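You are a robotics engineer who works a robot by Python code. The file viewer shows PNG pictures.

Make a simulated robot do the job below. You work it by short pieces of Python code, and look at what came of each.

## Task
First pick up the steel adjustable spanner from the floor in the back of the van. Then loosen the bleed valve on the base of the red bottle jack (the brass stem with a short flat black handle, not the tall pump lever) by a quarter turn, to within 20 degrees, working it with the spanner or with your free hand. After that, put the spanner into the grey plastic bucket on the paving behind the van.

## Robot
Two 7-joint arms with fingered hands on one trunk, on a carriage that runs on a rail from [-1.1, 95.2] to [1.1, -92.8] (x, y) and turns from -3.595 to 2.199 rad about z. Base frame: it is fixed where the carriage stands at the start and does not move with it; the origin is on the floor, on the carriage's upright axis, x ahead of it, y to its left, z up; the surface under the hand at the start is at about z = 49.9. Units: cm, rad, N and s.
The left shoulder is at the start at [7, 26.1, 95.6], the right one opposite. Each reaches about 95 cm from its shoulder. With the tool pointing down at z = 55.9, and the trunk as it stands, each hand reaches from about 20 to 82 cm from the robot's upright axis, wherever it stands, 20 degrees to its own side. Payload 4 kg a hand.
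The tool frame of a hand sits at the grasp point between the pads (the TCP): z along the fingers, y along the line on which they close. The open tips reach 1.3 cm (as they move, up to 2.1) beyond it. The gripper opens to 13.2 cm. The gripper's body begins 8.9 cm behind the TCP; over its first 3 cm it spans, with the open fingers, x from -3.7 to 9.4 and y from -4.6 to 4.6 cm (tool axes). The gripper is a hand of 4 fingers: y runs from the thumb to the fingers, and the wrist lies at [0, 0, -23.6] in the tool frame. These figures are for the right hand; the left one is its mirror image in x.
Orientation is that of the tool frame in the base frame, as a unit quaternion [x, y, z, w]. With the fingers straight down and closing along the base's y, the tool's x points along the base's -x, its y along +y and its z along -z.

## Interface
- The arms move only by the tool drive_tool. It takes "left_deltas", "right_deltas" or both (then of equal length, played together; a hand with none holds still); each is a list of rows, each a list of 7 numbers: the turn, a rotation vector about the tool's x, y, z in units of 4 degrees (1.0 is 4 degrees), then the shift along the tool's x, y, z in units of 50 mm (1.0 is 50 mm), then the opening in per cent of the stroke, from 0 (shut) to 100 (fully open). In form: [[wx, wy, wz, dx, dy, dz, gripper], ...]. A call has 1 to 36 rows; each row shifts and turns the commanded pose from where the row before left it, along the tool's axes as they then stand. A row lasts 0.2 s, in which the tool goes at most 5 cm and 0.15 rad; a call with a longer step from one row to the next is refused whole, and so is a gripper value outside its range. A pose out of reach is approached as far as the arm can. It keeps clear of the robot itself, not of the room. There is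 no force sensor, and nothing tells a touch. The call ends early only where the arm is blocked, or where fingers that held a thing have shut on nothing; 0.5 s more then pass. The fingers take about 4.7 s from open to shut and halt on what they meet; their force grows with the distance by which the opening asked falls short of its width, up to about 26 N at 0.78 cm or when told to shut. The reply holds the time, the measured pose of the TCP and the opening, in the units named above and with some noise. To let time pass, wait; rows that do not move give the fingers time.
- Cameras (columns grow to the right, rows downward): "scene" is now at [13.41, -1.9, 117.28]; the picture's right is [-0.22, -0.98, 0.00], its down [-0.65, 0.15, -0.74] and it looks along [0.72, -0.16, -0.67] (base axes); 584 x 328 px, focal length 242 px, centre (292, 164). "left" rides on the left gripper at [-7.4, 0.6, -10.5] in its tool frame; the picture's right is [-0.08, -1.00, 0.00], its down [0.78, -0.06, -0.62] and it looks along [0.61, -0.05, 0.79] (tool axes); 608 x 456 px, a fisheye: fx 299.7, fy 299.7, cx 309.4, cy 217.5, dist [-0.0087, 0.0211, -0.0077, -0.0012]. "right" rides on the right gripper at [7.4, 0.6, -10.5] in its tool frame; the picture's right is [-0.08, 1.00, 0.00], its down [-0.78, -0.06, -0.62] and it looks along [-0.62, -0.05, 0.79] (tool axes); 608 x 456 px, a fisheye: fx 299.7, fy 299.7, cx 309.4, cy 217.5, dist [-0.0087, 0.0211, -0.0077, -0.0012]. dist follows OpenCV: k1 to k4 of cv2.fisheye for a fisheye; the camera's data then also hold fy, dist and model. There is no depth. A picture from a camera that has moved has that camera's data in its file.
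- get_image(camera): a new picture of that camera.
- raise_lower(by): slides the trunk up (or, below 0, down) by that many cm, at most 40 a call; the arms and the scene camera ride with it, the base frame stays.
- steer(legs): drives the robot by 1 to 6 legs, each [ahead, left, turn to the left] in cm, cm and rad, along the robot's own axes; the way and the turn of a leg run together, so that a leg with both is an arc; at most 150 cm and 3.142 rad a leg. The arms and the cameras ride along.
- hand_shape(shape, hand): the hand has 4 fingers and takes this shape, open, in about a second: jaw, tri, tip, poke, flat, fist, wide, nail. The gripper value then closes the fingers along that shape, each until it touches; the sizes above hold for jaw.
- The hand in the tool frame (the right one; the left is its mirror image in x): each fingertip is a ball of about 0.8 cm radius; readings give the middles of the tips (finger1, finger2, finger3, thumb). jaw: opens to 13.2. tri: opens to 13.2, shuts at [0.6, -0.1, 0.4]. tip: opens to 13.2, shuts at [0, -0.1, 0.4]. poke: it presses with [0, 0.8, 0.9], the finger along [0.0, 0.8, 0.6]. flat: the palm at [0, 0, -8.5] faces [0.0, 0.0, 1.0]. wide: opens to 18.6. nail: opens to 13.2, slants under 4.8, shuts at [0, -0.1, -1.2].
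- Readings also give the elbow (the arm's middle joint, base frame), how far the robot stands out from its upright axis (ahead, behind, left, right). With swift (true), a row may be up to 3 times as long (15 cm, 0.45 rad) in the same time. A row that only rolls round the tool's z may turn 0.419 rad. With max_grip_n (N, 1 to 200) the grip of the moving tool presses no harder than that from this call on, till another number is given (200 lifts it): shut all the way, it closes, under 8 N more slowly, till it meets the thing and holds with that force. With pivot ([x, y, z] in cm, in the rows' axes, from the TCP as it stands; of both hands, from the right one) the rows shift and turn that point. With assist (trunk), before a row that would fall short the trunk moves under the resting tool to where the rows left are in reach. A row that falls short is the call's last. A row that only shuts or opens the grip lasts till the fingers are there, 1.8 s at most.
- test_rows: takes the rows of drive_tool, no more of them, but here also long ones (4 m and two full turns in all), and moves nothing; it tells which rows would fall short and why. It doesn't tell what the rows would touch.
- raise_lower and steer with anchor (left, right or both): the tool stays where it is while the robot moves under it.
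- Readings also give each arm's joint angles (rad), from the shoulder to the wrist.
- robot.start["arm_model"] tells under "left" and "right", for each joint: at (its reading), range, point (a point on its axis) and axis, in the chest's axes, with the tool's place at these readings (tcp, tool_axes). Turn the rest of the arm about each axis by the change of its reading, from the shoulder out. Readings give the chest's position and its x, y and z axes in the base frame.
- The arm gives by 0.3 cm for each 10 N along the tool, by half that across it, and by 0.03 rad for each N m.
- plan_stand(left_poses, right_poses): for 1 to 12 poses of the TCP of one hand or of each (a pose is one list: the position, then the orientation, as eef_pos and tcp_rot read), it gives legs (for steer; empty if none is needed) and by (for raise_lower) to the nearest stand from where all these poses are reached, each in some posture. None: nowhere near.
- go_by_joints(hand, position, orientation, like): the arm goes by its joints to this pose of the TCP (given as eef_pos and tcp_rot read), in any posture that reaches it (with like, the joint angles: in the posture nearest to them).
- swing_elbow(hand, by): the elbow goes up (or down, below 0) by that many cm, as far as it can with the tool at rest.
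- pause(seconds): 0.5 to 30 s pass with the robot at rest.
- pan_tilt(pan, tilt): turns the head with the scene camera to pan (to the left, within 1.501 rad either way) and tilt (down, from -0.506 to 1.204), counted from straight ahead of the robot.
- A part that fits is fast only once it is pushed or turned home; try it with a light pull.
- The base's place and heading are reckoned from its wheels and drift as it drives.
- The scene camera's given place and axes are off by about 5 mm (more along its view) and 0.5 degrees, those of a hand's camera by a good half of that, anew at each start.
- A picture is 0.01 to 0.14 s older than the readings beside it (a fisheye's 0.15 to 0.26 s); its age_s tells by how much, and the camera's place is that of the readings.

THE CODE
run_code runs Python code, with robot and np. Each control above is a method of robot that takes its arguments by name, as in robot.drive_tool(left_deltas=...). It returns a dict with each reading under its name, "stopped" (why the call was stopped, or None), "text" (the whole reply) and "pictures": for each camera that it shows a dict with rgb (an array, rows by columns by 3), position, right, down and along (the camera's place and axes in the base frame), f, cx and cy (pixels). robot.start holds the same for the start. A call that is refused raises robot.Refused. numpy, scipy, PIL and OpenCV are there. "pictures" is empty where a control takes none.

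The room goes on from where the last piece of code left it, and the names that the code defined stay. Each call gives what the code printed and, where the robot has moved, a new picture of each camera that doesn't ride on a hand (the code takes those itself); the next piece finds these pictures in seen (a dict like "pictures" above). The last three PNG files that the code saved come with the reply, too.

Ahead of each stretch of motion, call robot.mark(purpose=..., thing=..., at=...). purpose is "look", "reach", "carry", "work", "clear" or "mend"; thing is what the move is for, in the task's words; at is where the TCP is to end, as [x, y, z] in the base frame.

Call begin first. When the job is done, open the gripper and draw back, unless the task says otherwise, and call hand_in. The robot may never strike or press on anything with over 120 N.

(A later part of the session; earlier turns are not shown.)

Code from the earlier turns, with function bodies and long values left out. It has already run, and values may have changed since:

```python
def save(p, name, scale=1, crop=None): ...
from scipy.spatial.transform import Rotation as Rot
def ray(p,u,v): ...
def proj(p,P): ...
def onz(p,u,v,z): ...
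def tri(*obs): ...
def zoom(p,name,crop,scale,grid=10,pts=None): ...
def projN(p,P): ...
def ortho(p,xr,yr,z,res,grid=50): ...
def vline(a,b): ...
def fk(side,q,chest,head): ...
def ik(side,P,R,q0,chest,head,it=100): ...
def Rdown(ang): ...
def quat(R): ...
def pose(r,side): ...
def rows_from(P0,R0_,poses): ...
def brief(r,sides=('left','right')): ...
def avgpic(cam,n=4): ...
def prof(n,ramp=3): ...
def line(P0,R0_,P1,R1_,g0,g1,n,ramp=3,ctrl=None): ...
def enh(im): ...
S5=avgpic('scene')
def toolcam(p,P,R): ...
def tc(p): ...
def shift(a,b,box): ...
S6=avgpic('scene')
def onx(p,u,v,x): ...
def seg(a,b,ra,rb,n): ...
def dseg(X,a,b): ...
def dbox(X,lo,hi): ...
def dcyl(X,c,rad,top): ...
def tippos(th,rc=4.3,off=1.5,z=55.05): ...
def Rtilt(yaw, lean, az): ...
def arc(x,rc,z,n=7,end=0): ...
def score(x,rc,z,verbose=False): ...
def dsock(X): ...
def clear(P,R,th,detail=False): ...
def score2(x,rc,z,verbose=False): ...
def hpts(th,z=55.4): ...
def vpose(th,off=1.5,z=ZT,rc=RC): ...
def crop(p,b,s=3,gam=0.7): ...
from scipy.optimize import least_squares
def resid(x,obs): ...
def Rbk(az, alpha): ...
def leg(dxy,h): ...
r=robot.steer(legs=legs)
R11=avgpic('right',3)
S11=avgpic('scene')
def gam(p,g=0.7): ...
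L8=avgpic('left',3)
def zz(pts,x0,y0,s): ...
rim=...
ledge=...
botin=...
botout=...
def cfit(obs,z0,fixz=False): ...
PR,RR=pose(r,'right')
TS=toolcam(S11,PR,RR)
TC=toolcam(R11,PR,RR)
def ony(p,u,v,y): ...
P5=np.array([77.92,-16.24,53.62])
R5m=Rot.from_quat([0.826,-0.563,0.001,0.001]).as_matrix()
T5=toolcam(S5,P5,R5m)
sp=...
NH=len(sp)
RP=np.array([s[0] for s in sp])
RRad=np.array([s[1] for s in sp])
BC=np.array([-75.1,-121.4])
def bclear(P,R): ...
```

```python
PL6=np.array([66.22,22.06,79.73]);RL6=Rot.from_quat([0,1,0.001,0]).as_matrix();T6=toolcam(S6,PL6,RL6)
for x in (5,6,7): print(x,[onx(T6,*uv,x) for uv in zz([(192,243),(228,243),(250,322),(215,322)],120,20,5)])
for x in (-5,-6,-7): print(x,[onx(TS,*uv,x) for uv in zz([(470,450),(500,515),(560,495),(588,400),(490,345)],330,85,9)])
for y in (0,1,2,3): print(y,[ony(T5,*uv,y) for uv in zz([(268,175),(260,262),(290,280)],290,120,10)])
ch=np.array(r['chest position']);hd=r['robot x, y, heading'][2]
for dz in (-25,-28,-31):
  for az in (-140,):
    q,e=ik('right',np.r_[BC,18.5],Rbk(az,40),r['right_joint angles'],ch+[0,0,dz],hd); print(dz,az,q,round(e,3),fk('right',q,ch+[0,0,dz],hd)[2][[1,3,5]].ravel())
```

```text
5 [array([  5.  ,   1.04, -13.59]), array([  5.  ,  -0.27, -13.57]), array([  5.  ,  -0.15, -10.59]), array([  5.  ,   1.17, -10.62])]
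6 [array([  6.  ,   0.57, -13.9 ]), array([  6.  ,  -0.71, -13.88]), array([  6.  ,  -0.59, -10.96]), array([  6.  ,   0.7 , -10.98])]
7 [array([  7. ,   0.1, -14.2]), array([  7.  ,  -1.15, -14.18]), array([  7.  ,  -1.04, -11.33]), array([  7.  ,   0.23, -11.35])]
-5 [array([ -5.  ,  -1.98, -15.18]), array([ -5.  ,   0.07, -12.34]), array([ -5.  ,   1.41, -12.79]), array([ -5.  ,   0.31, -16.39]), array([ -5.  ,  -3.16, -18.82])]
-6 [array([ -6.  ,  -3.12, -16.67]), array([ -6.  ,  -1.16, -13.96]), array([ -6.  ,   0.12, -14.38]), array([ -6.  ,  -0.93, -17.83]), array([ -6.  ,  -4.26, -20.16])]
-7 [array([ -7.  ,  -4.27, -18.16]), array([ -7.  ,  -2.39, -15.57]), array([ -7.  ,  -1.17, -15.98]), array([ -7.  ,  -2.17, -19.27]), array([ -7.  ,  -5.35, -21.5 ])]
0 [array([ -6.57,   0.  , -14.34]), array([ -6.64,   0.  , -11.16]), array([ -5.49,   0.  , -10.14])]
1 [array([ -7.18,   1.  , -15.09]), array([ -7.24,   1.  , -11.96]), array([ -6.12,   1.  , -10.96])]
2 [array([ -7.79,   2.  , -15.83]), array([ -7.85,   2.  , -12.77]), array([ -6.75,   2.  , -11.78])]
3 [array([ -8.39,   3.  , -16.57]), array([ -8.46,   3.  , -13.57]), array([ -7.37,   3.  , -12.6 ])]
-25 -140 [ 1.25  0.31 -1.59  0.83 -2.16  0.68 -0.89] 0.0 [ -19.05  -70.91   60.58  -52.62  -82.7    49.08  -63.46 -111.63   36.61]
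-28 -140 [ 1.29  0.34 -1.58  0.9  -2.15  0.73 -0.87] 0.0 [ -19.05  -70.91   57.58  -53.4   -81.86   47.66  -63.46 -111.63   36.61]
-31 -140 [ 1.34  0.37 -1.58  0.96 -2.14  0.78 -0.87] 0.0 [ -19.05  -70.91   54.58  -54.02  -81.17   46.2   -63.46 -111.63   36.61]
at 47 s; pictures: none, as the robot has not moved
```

```python
i0=[i for i,p in enumerate(RP) if abs(p[0]+4.6)<1e-6]; RP[i0]=[(-5.4,0,-11.7),(-5.4,0,-12.6),(-5.4,0,-13.6)];RRad[i0]=1.0
RP[NH]=(9.5,-0.2,0.9)
AZ=-140; Rin=Rbk(AZ,41); h=np.array([np.cos(np.radians(AZ)),np.sin(np.radians(AZ)),0]);lat=np.array([-h[1],h[0],0])
above=np.r_[BC,33.5]+0.2*h
robot.mark(purpose='carry',thing='steel adjustable spanner',at=[float(v) for v in np.r_[BC,18.7]])
r=robot.raise_lower(by=-28); brief(r,['right'])
PR,RR=pose(r,'right')
rp=line(PR,RR,above,Rin,0,0,13,ramp=3,ctrl=[-72,-112.5,42])
print([round(min(bclear(p[0],p[1])[:2],key=abs),1) for p in rp])
rrows=rows_from(PR,RR,rp); t=robot.test_rows(right_deltas=rrows)['text']; print(t,max(np.linalg.norm(x[3:6]) for x in rrows))
if t.startswith('every') and r['stopped'] is None:
    r=robot.drive_tool(right_deltas=rrows); brief(r)
def circ(z,rad,n=36): return [np.r_[BC+rad*np.array([np.cos(a),np.sin(a)]),z] for a in np.linspace(0,2*np.pi,n,endpoint=False)]
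R12=avgpic('right',3);L9=avgpic('left',3);S12=avgpic('scene')
pts=circ(22.5,10.75)+circ(1.5,8.1)
zoom(gam(R12),'a.png',(0,0,608,456),2,grid=50,pts=pts);zoom(gam(L9),'b.png',(150,0,550,200),3,grid=50,pts=pts);zoom(gam(S12),'c.png',(200,70,360,240),6,grid=20,pts=pts)
```

```text
t 50.8 stopped None base [0.92, -88.9, -2.566] chest [1.06, -89.09, 57.5]
right [-64.77, -91.67, 42.05] [-0.26, 0.95, -0.046, -0.168] w 1.39 q [1.703, 1.101, -1.508, 1.833, -1.709, 1.48, -0.794] elbow [-52.6, -54.66, 60.46] tips [[2.28, 1.09, 0.6], [0.0, 1.26, 0.41], [-2.36, 1.38, 0.44], [0.02, -1.03, 0.12]]
[np.float64(24.9), np.float64(24.0), np.float64(22.3), np.float64(20.4), np.float64(17.4), np.float64(14.6), np.float64(12.1), np.float64(9.7), np.float64(7.2), np.float64(5.2), np.float64(4.0), np.float64(3.4), np.float64(3.3)]
every row is in reach
right fingertips at the last pose, as now bent (base frame): [[-77.4, -122.0, 34.7], [-76.1, -120.7, 33.3], [-74.8, -119.6, 31.8], [-74.5, -122.3, 33.5]] 0.7854297757156345
t 53.9 stopped None base [0.92, -88.89, -2.566] chest [1.05, -89.1, 57.5]
left [-45.49, -123.24, 46.11] [0.941, -0.218, -0.23, 0.119] w 0.01 q [1.545, 0.457, -1.36, 2.149, 1.147, -1.63, 2.175] elbow [-12.08, -144.92, 57.48] tips [[-2.27, 1.12, -3.3], [0.01, 1.15, -3.3], [2.26, 1.08, -3.4], [0.04, -0.01, 0.28]]
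right [-75.11, -121.6, 33.71] [-0.322, 0.88, -0.12, -0.327] w 1.39 q [1.487, 0.429, -1.51, 1.101, -2.077, 0.967, -0.888] elbow [-55.35, -79.61, 54.79] tips [[2.28, 1.09, 0.6], [0.0, 1.26, 0.41], [-2.36, 1.38, 0.44], [0.02, -1.03, 0.12]]
at 54 s; pictures: scene, a.png, b.png, c.png
```

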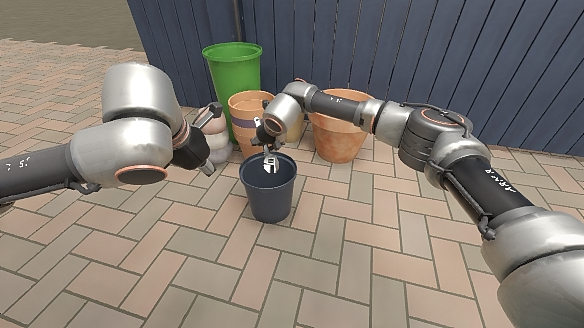

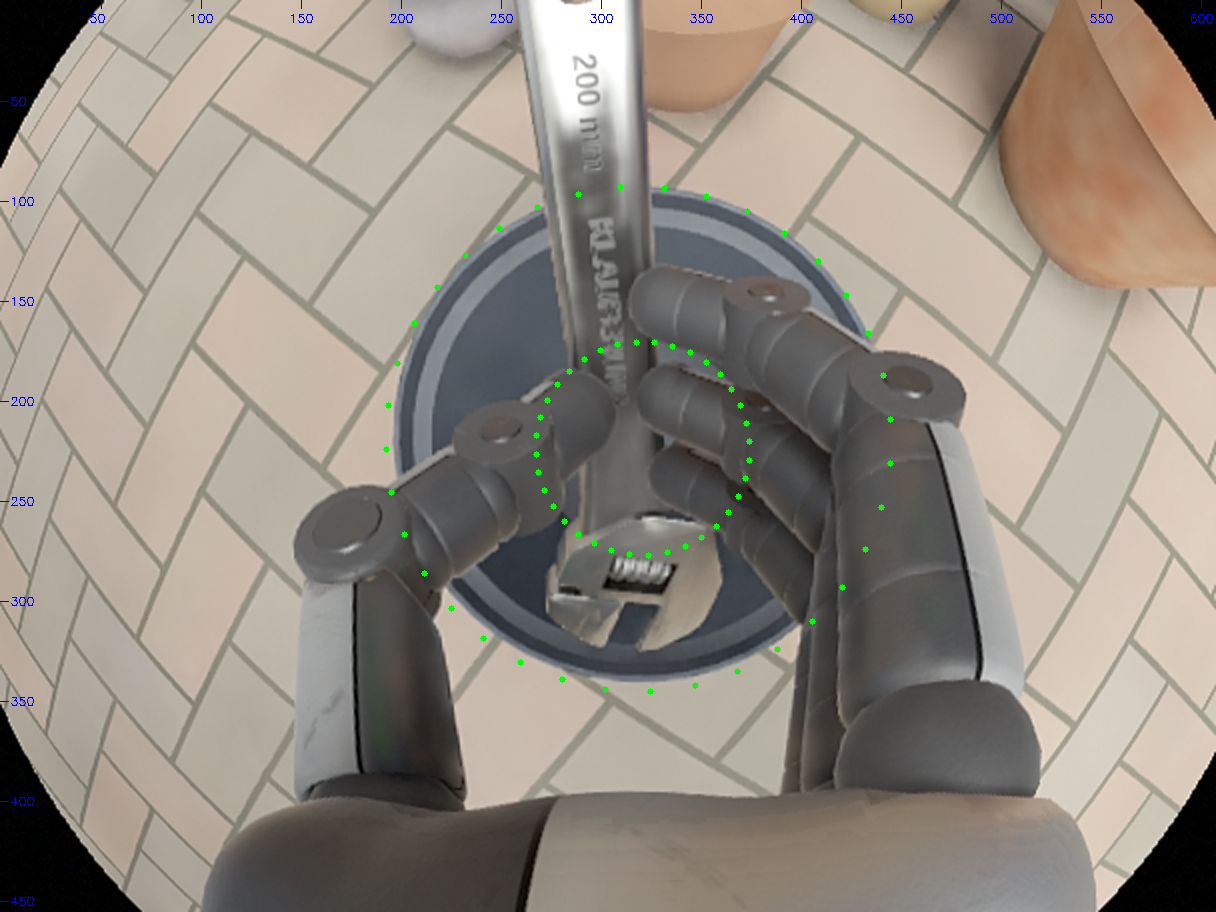

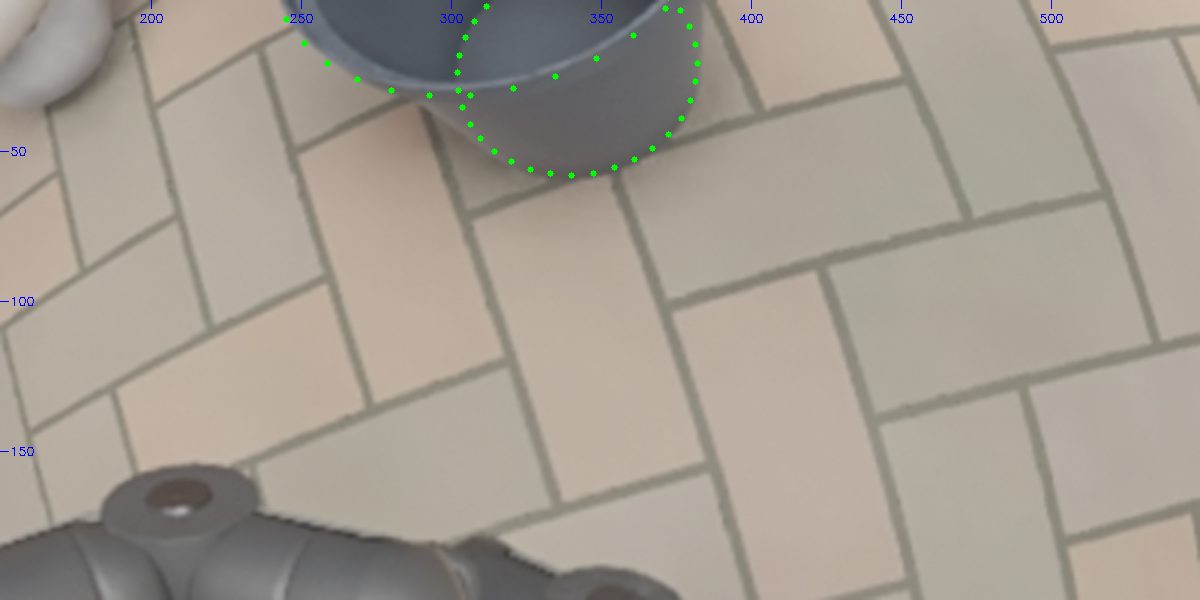

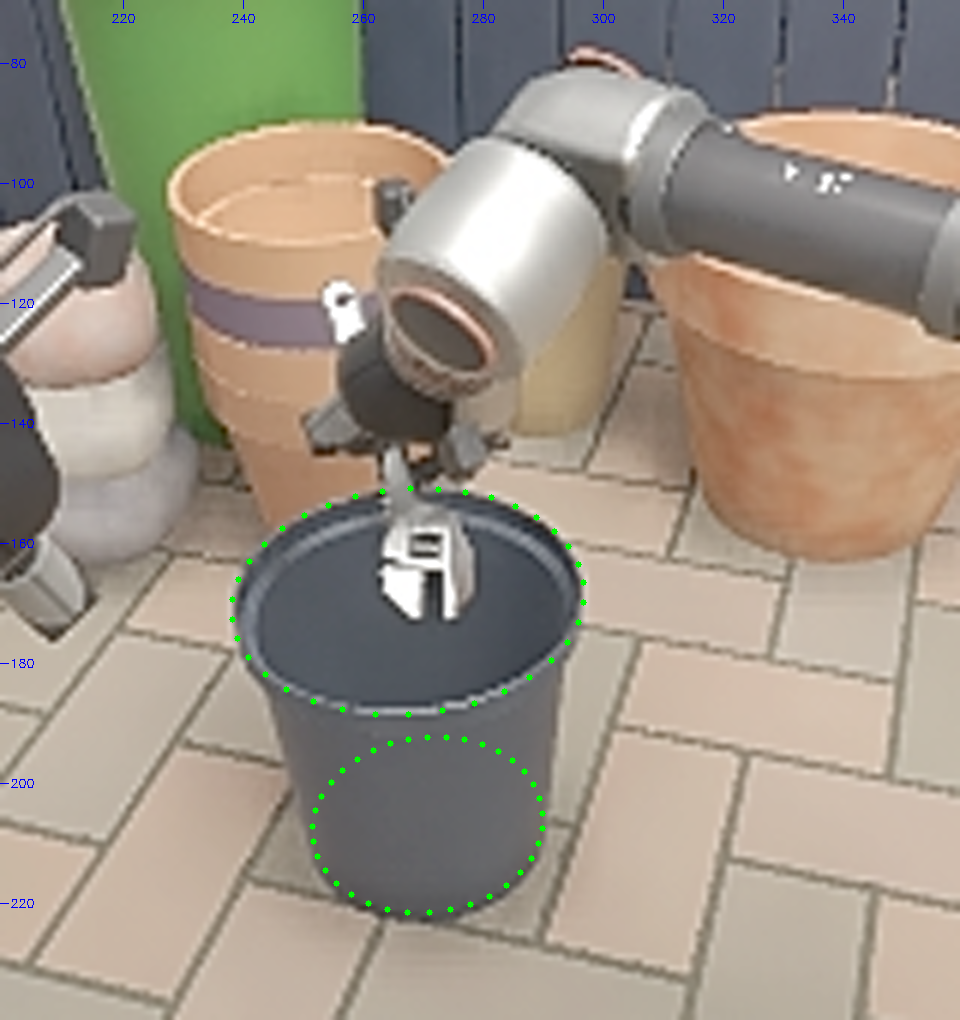

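```python
rim2=[(R12,zz([(394,430),(406,355),(445,285),(500,231),(665,186),(748,209),(818,262),(865,335),(775,642),(695,676),(630,682),(565,669),(490,628),(450,587)],0,0,2)),rim[0],
      (S12,zz([(231,605),(280,528),(410,487),(530,512),(586,595),(530,678),(400,716),(290,690)],200,70,6))]
x,e=cfit(rim2,22.5);print(x,e)
print(cfit([(R12,zz([(432,420),(445,355),(480,295),(535,250),(670,226),(740,250),(700,637),(640,648),(560,634),(500,592)],0,0,2)),ledge[0]],20.7))
BC=x[:2].copy()
for al in range(35,47,1):
    R=Rbk(AZ,al);best=None
    for off in np.arange(-0.5,1.3,0.1):
      for l in (-0.25,0,0.25):
        for z in np.arange(22,8,-0.1):
            c=bclear(np.r_[BC,z]+h*off+lat*l,R)
            if c[0]<0.6 or c[1]<0.5: break
            if best is None or c[2]<best[0][2]: best=(c,off,l,z)
    print(al,None if best is None else (np.round(best[0],1),np.round(best[1:],2)))
```

```text
[ -75.26 -121.39   22.28   10.71] 0.23
(array([ -75.25, -121.56,   20.11,    9.72]), 0.1)
35 (array([ 1. ,  0.5, 10.3, 23.1]), array([ 0.5,  0. , 18. ]))
36 (array([ 0.7,  0.5, 10. , 23.2]), array([ 0.4 , -0.25, 17.9 ]))
37 (array([ 0.6,  0.5, 10. , 23.4]), array([ 0.3 , -0.25, 18.  ]))
38 (array([ 0.7,  0.6, 10.1, 23.7]), array([ 0.2 , -0.25, 18.2 ]))
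39 (array([ 0.7,  0.5, 10. , 24. ]), array([-0.  , -0.25, 18.3 ]))
40 (array([ 0.6,  0.5,  9.9, 24.1]), array([-0.1 , -0.25, 18.3 ]))
41 (array([ 0.7,  0.6, 10. , 24.5]), array([-0.2,  0. , 18.5]))
42 (array([ 0.6,  0.6,  9.9, 24.7]), array([-0.2 ,  0.25, 18.6 ]))
43 (array([ 0.6,  0.8, 10. , 25. ]), array([-0.2 ,  0.25, 18.8 ]))
44 (array([ 0.6,  1.2, 10. , 25.3]), array([-0. ,  0. , 18.9]))
45 (array([ 0.6,  1.2, 10. , 25.6]), array([-0.1 ,  0.25, 19.1 ]))
46 (array([ 0.6,  1.3, 10.1, 25.9]), array([-0.1 ,  0.25, 19.3 ]))
at 54 s; pictures: none, as the robot has not moved
```

```python
PR,RR=pose(r,'right')
goal=np.r_[BC,18.3]+0.1*h-0.1*lat
rp=line(PR,RR,goal,Rbk(AZ,39),0,0,10,ramp=3)
print([np.round(bclear(p[0],p[1])[:2],1).tolist() for p in rp])
robot.mark(purpose='carry',thing='steel adjustable spanner',at=[float(v) for v in goal])
r=robot.drive_tool(right_deltas=rows_from(PR,RR,rp)); brief(r,['right'])
R13=avgpic('right',3);L10=avgpic('left',3);S13=avgpic('scene')
pts=circ(22.3,10.7)+circ(1.5,8.1)
zoom(gam(R13),'a.png',(0,0,608,456),2,grid=50,pts=pts);zoom(gam(L10),'b.png',(150,0,550,200),3,grid=50,pts=pts);zoom(gam(S13),'c.png',(200,70,360,240),6,grid=20,pts=pts)
```

```text
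[[10.4, 3.0], [9.5, 2.2], [8.2, 1.7], [6.5, 1.5], [4.8, 1.3], [3.0, 1.1], [2.0, 0.9], [1.6, 0.8], [1.1, 0.7], [0.6, 0.6]]
t 56.3 stopped None base [0.92, -88.9, -2.566] chest [1.05, -89.1, 57.55]
right [-75.42, -121.29, 18.16] [-0.323, 0.885, -0.117, -0.315] w 1.39 q [1.285, 0.337, -1.569, 0.878, -2.129, 0.733, -0.913] elbow [-53.33, -82.18, 47.4] tips [[2.28, 1.09, 0.6], [0.0, 1.26, 0.41], [-2.36, 1.38, 0.44], [0.02, -1.03, 0.12]]
at 56 s; pictures: scene, a.png, b.png, c.png
```

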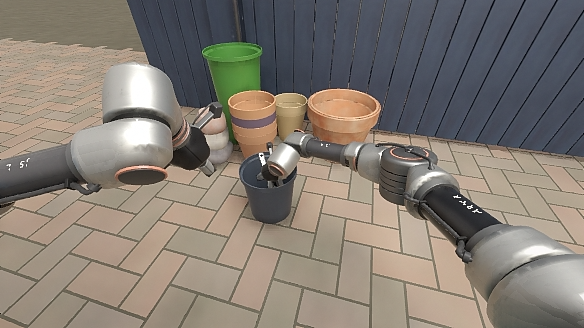

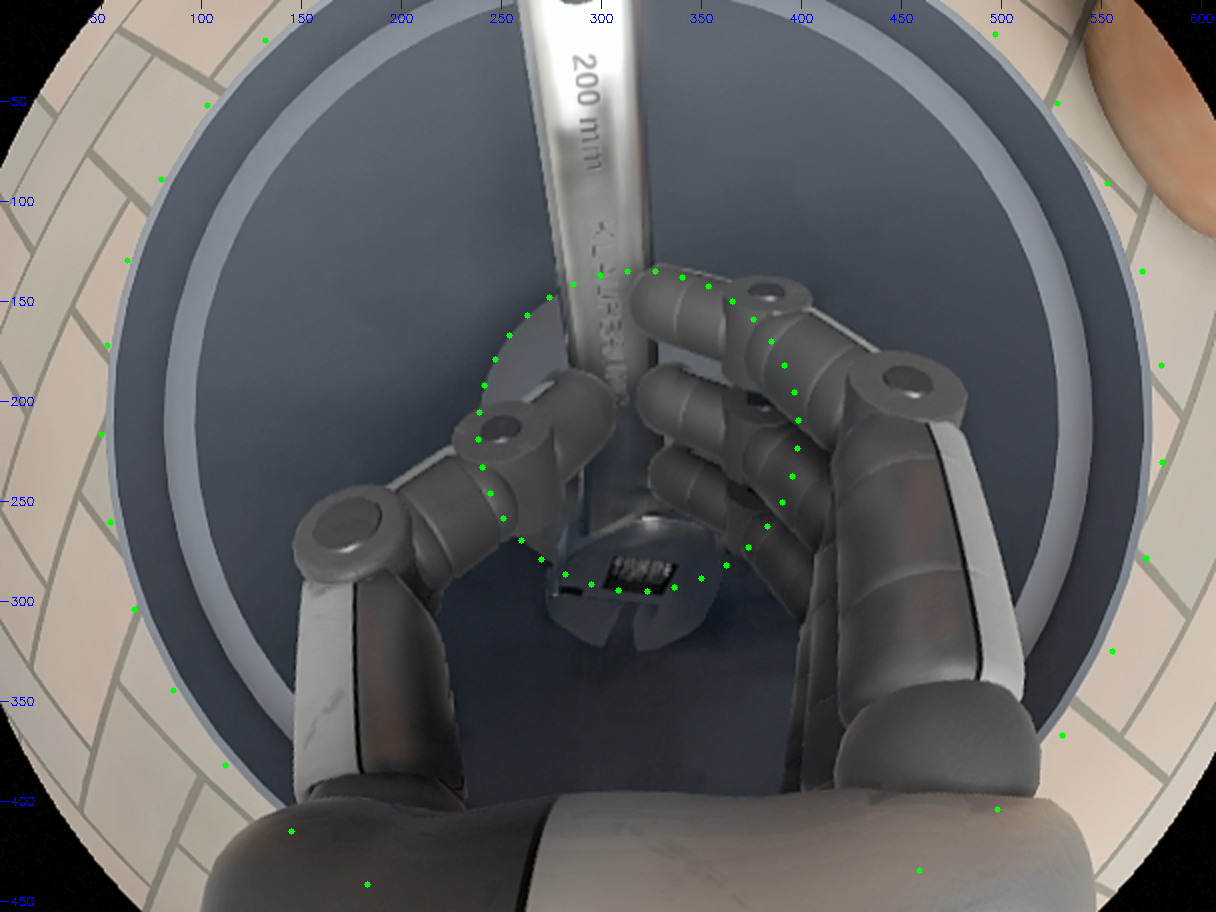

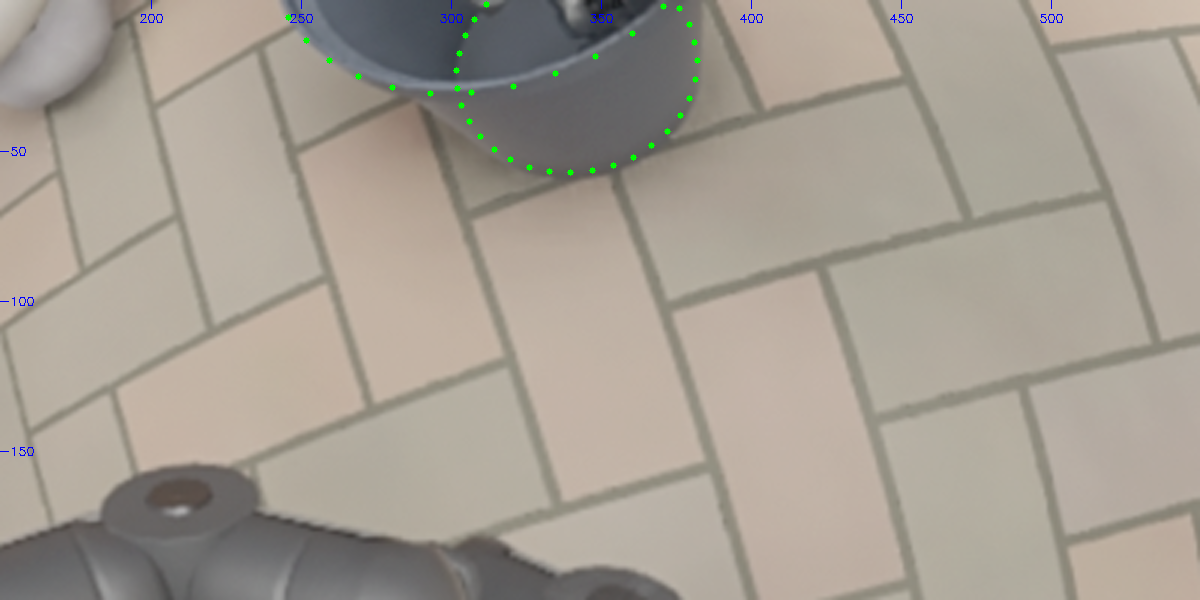

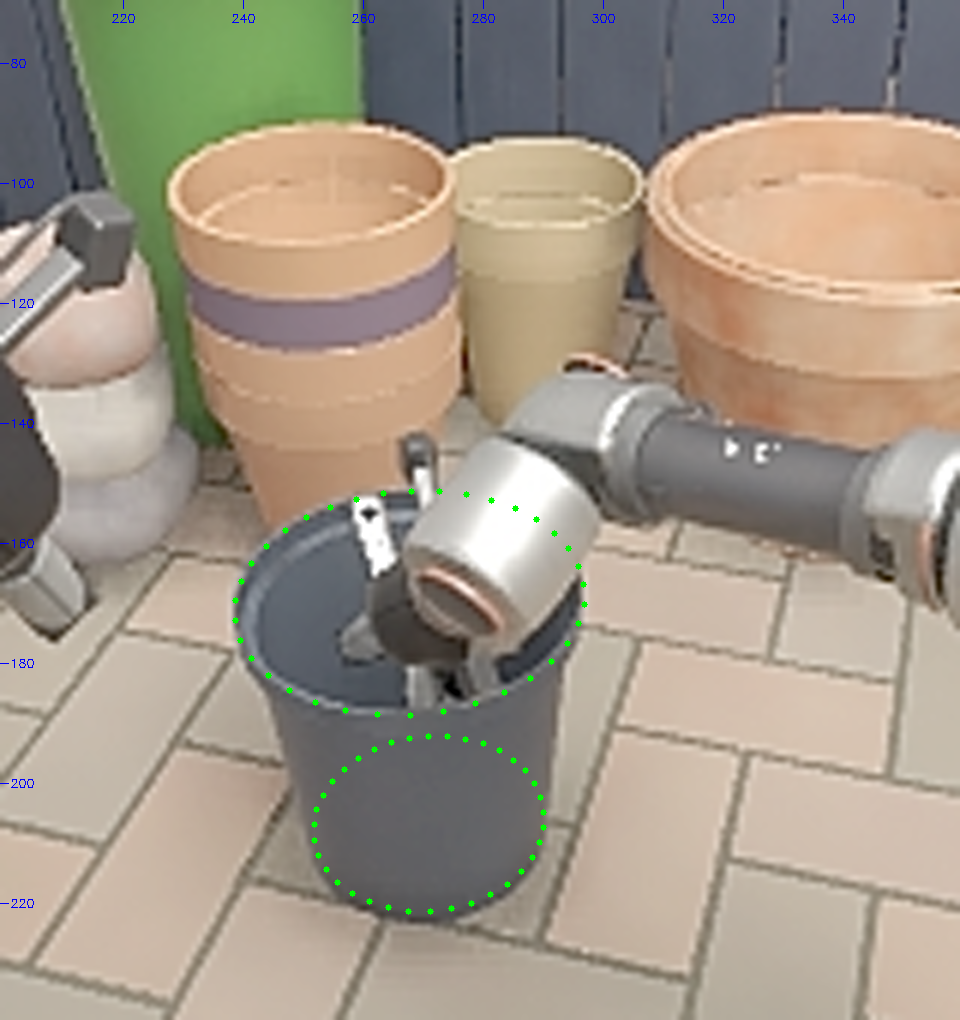

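```python
robot.mark(purpose='clear',thing='steel adjustable spanner',at=[float(v) for v in goal])
r=robot.drive_tool(right_deltas=[[0,0,0,0,0,0,30]]); brief(r,['right'])
R14=avgpic('right',2);S14=avgpic('scene')
zoom(gam(R14),'a.png',(0,0,608,456),2,grid=50);zoom(gam(S14),'c.png',(200,70,360,240),6,grid=20,pts=pts)
```

```text
t 57.3 stopped None base [0.92, -88.9, -2.566] chest [1.07, -89.1, 57.55]
right [-75.43, -121.29, 18.17] [-0.323, 0.885, -0.117, -0.315] w 3.77 q [1.285, 0.337, -1.569, 0.876, -2.129, 0.731, -0.913] elbow [-53.33, -82.18, 47.4] tips [[2.34, 2.72, 0.55], [-0.02, 2.68, 0.5], [-2.27, 2.7, 0.54], [0.04, -2.89, 0.45]]
at 57 s; pictures: scene, a.png, c.png
```

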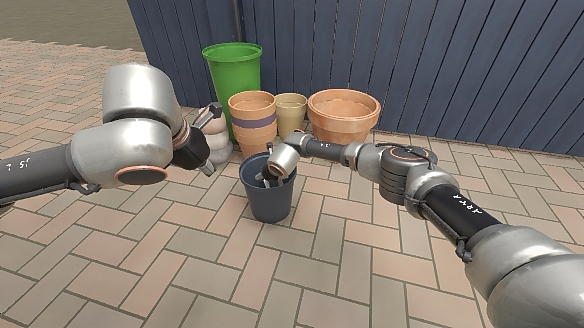

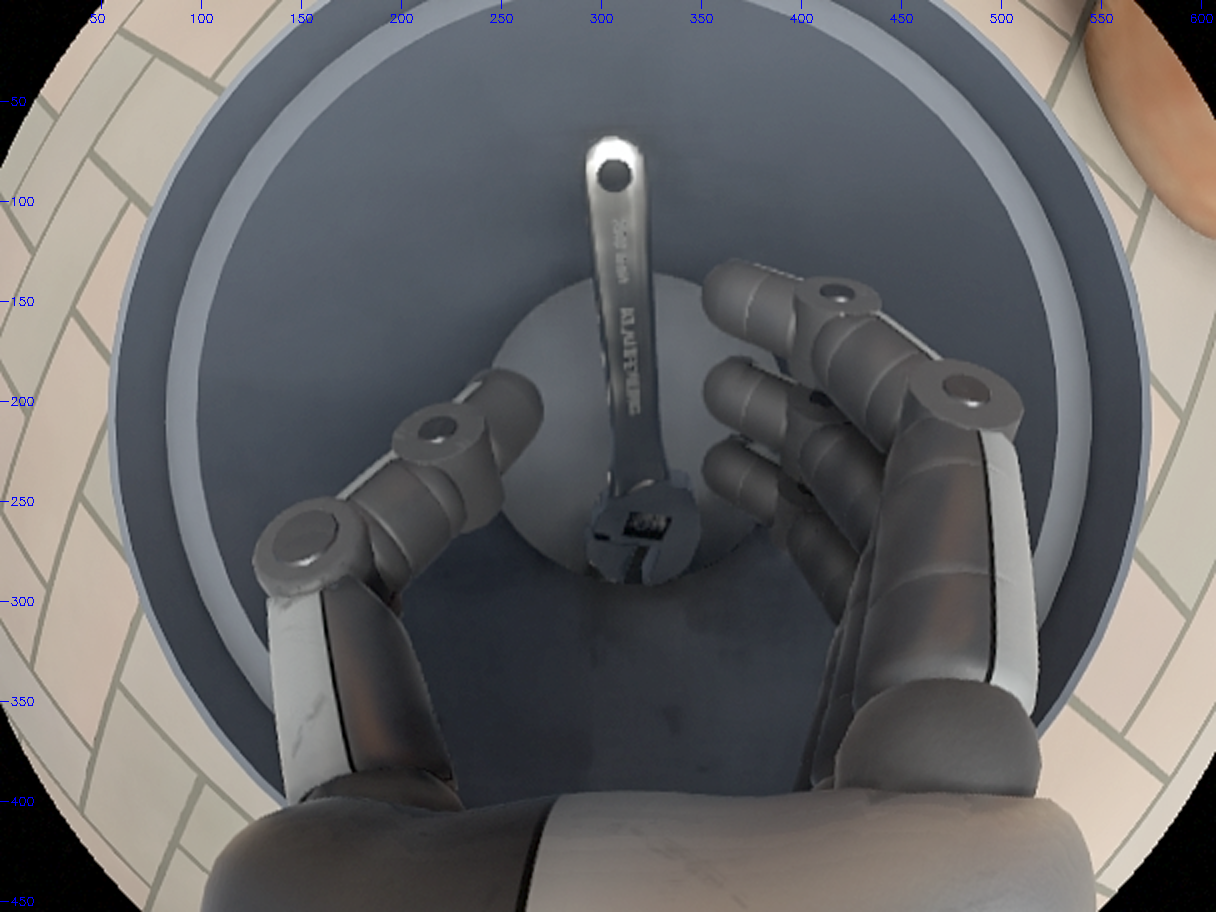

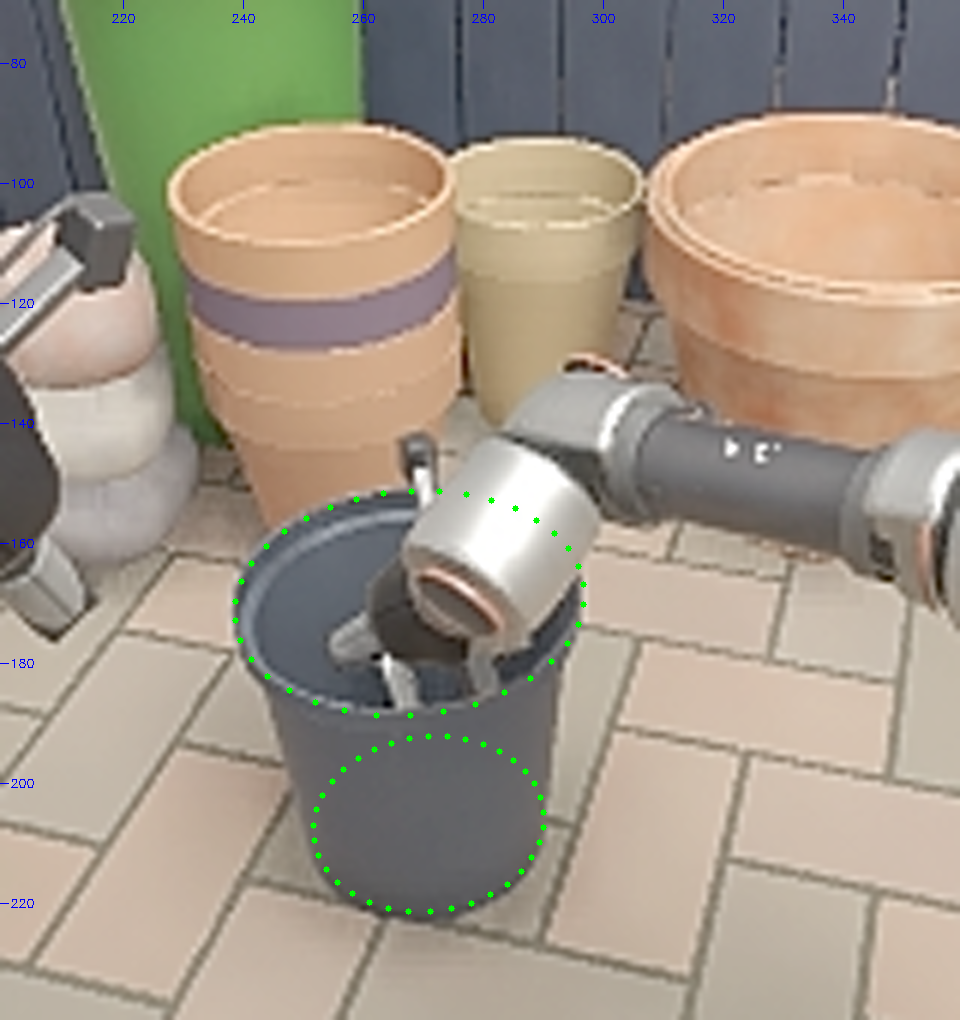

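```python
PR,RR=pose(r,'right')
end=[-69,-108,44]
rp=line(PR,RR,end,RR,30,30,13,ramp=2,ctrl=[PR[0],PR[1],39])
k=next(i for i,p in enumerate(rp) if p[0][2]>25)
rp=[(p[0],p[1],30 if i<k else 100) for i,p in enumerate(rp)]
print([round(float(bclear(p[0],p[1])[0]),1) for p in rp])
robot.mark(purpose='clear',thing='grey plastic bucket',at=end)
r=robot.drive_tool(right_deltas=rows_from(PR,RR,rp)); brief(r)
R15=avgpic('right',2);S15=avgpic('scene')
zoom(gam(R15),'a.png',(0,0,608,456),2,grid=50);zoom(gam(S15),'c.png',(200,70,360,240),6,grid=20,pts=pts)
```

```text
[1.2, 1.8, 3.8, 5.9, 7.8, 9.8, 11.5, 13.2, 14.9, 16.5, 18.1, 19.1, 19.7]
t 60.2 stopped None base [0.92, -88.9, -2.566] chest [1.06, -89.09, 57.55]
left [-45.48, -123.25, 46.12] [0.941, -0.217, -0.23, 0.118] w 0.01 q [1.543, 0.457, -1.361, 2.15, 1.147, -1.628, 2.175] elbow [-12.08, -144.92, 57.48] tips [[-2.27, 1.12, -3.3], [0.01, 1.15, -3.3], [2.26, 1.08, -3.4], [0.04, -0.01, 0.28]]
right [-69.08, -107.95, 43.85] [-0.322, 0.885, -0.116, -0.315] w 13.2 q [1.672, 0.813, -1.506, 1.667, -1.962, 1.197, -0.771] elbow [-55.72, -65.41, 60.68] tips [[2.36, 7.4, 0.5], [0.0, 7.41, 0.52], [-2.29, 7.44, 0.54], [0.06, -7.63, 0.39]]
at 60 s; pictures: scene, a.png, c.png
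```

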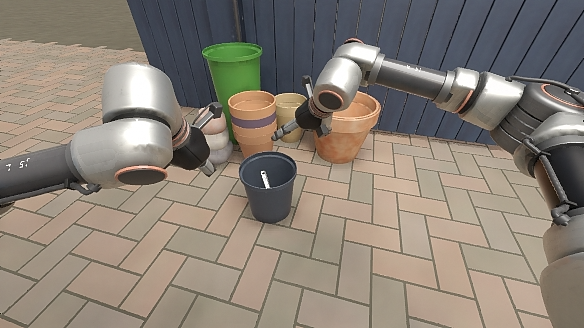

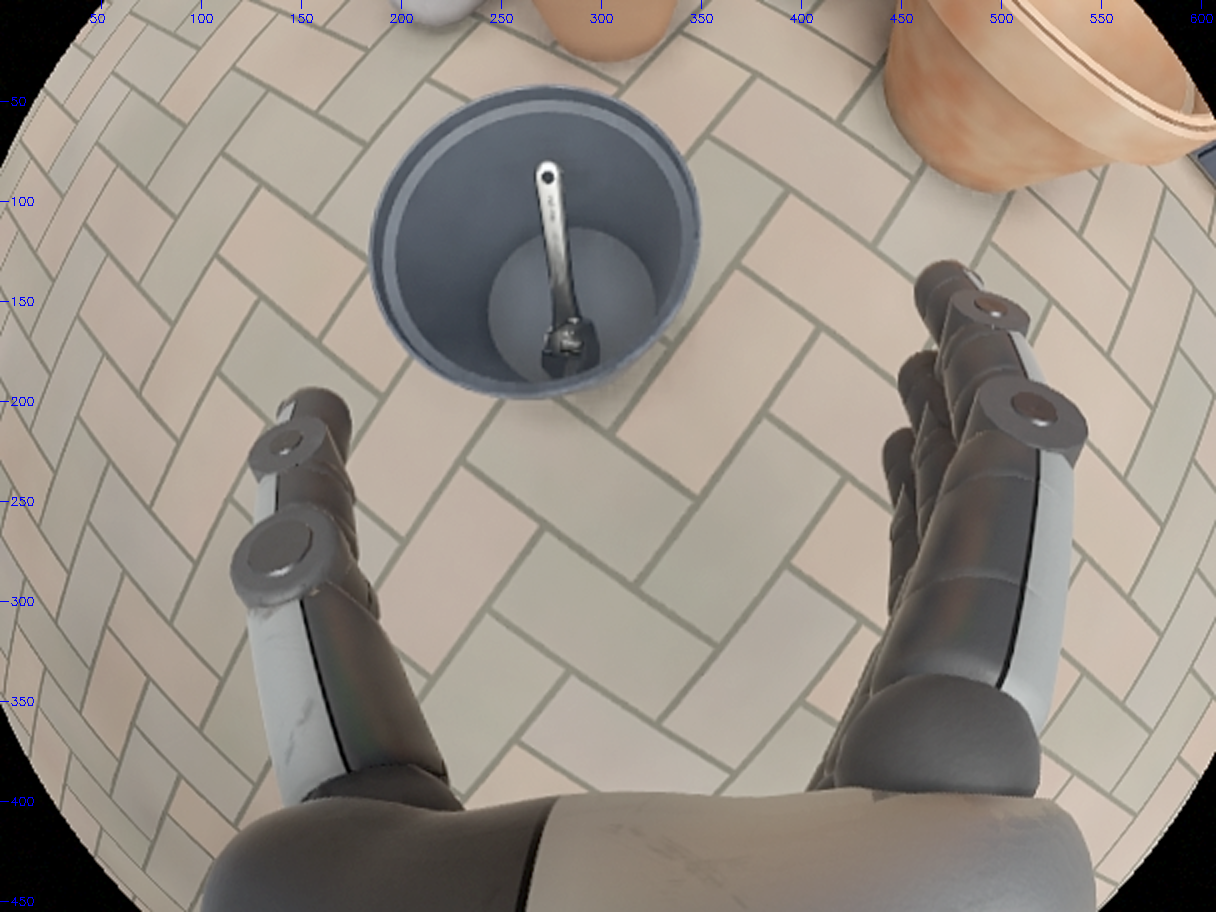

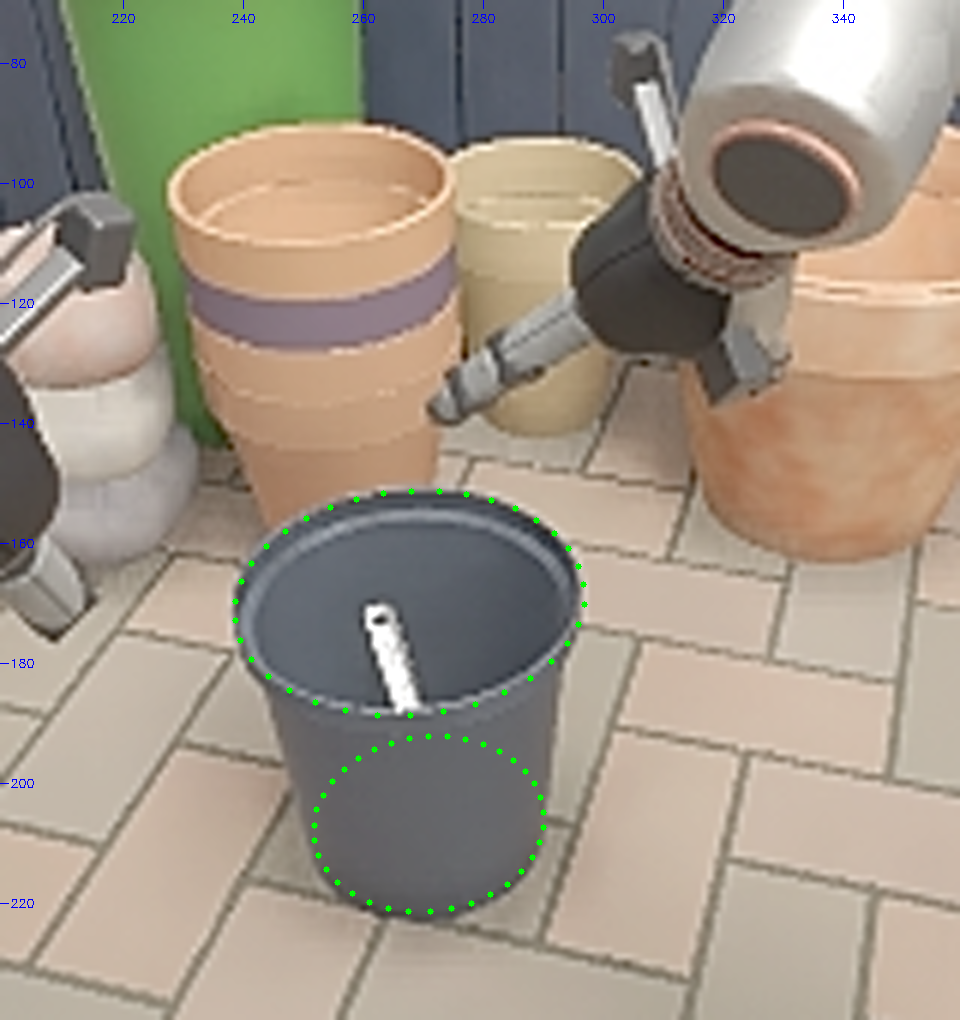

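Request:
hand_in()

```text
Handed in.
```

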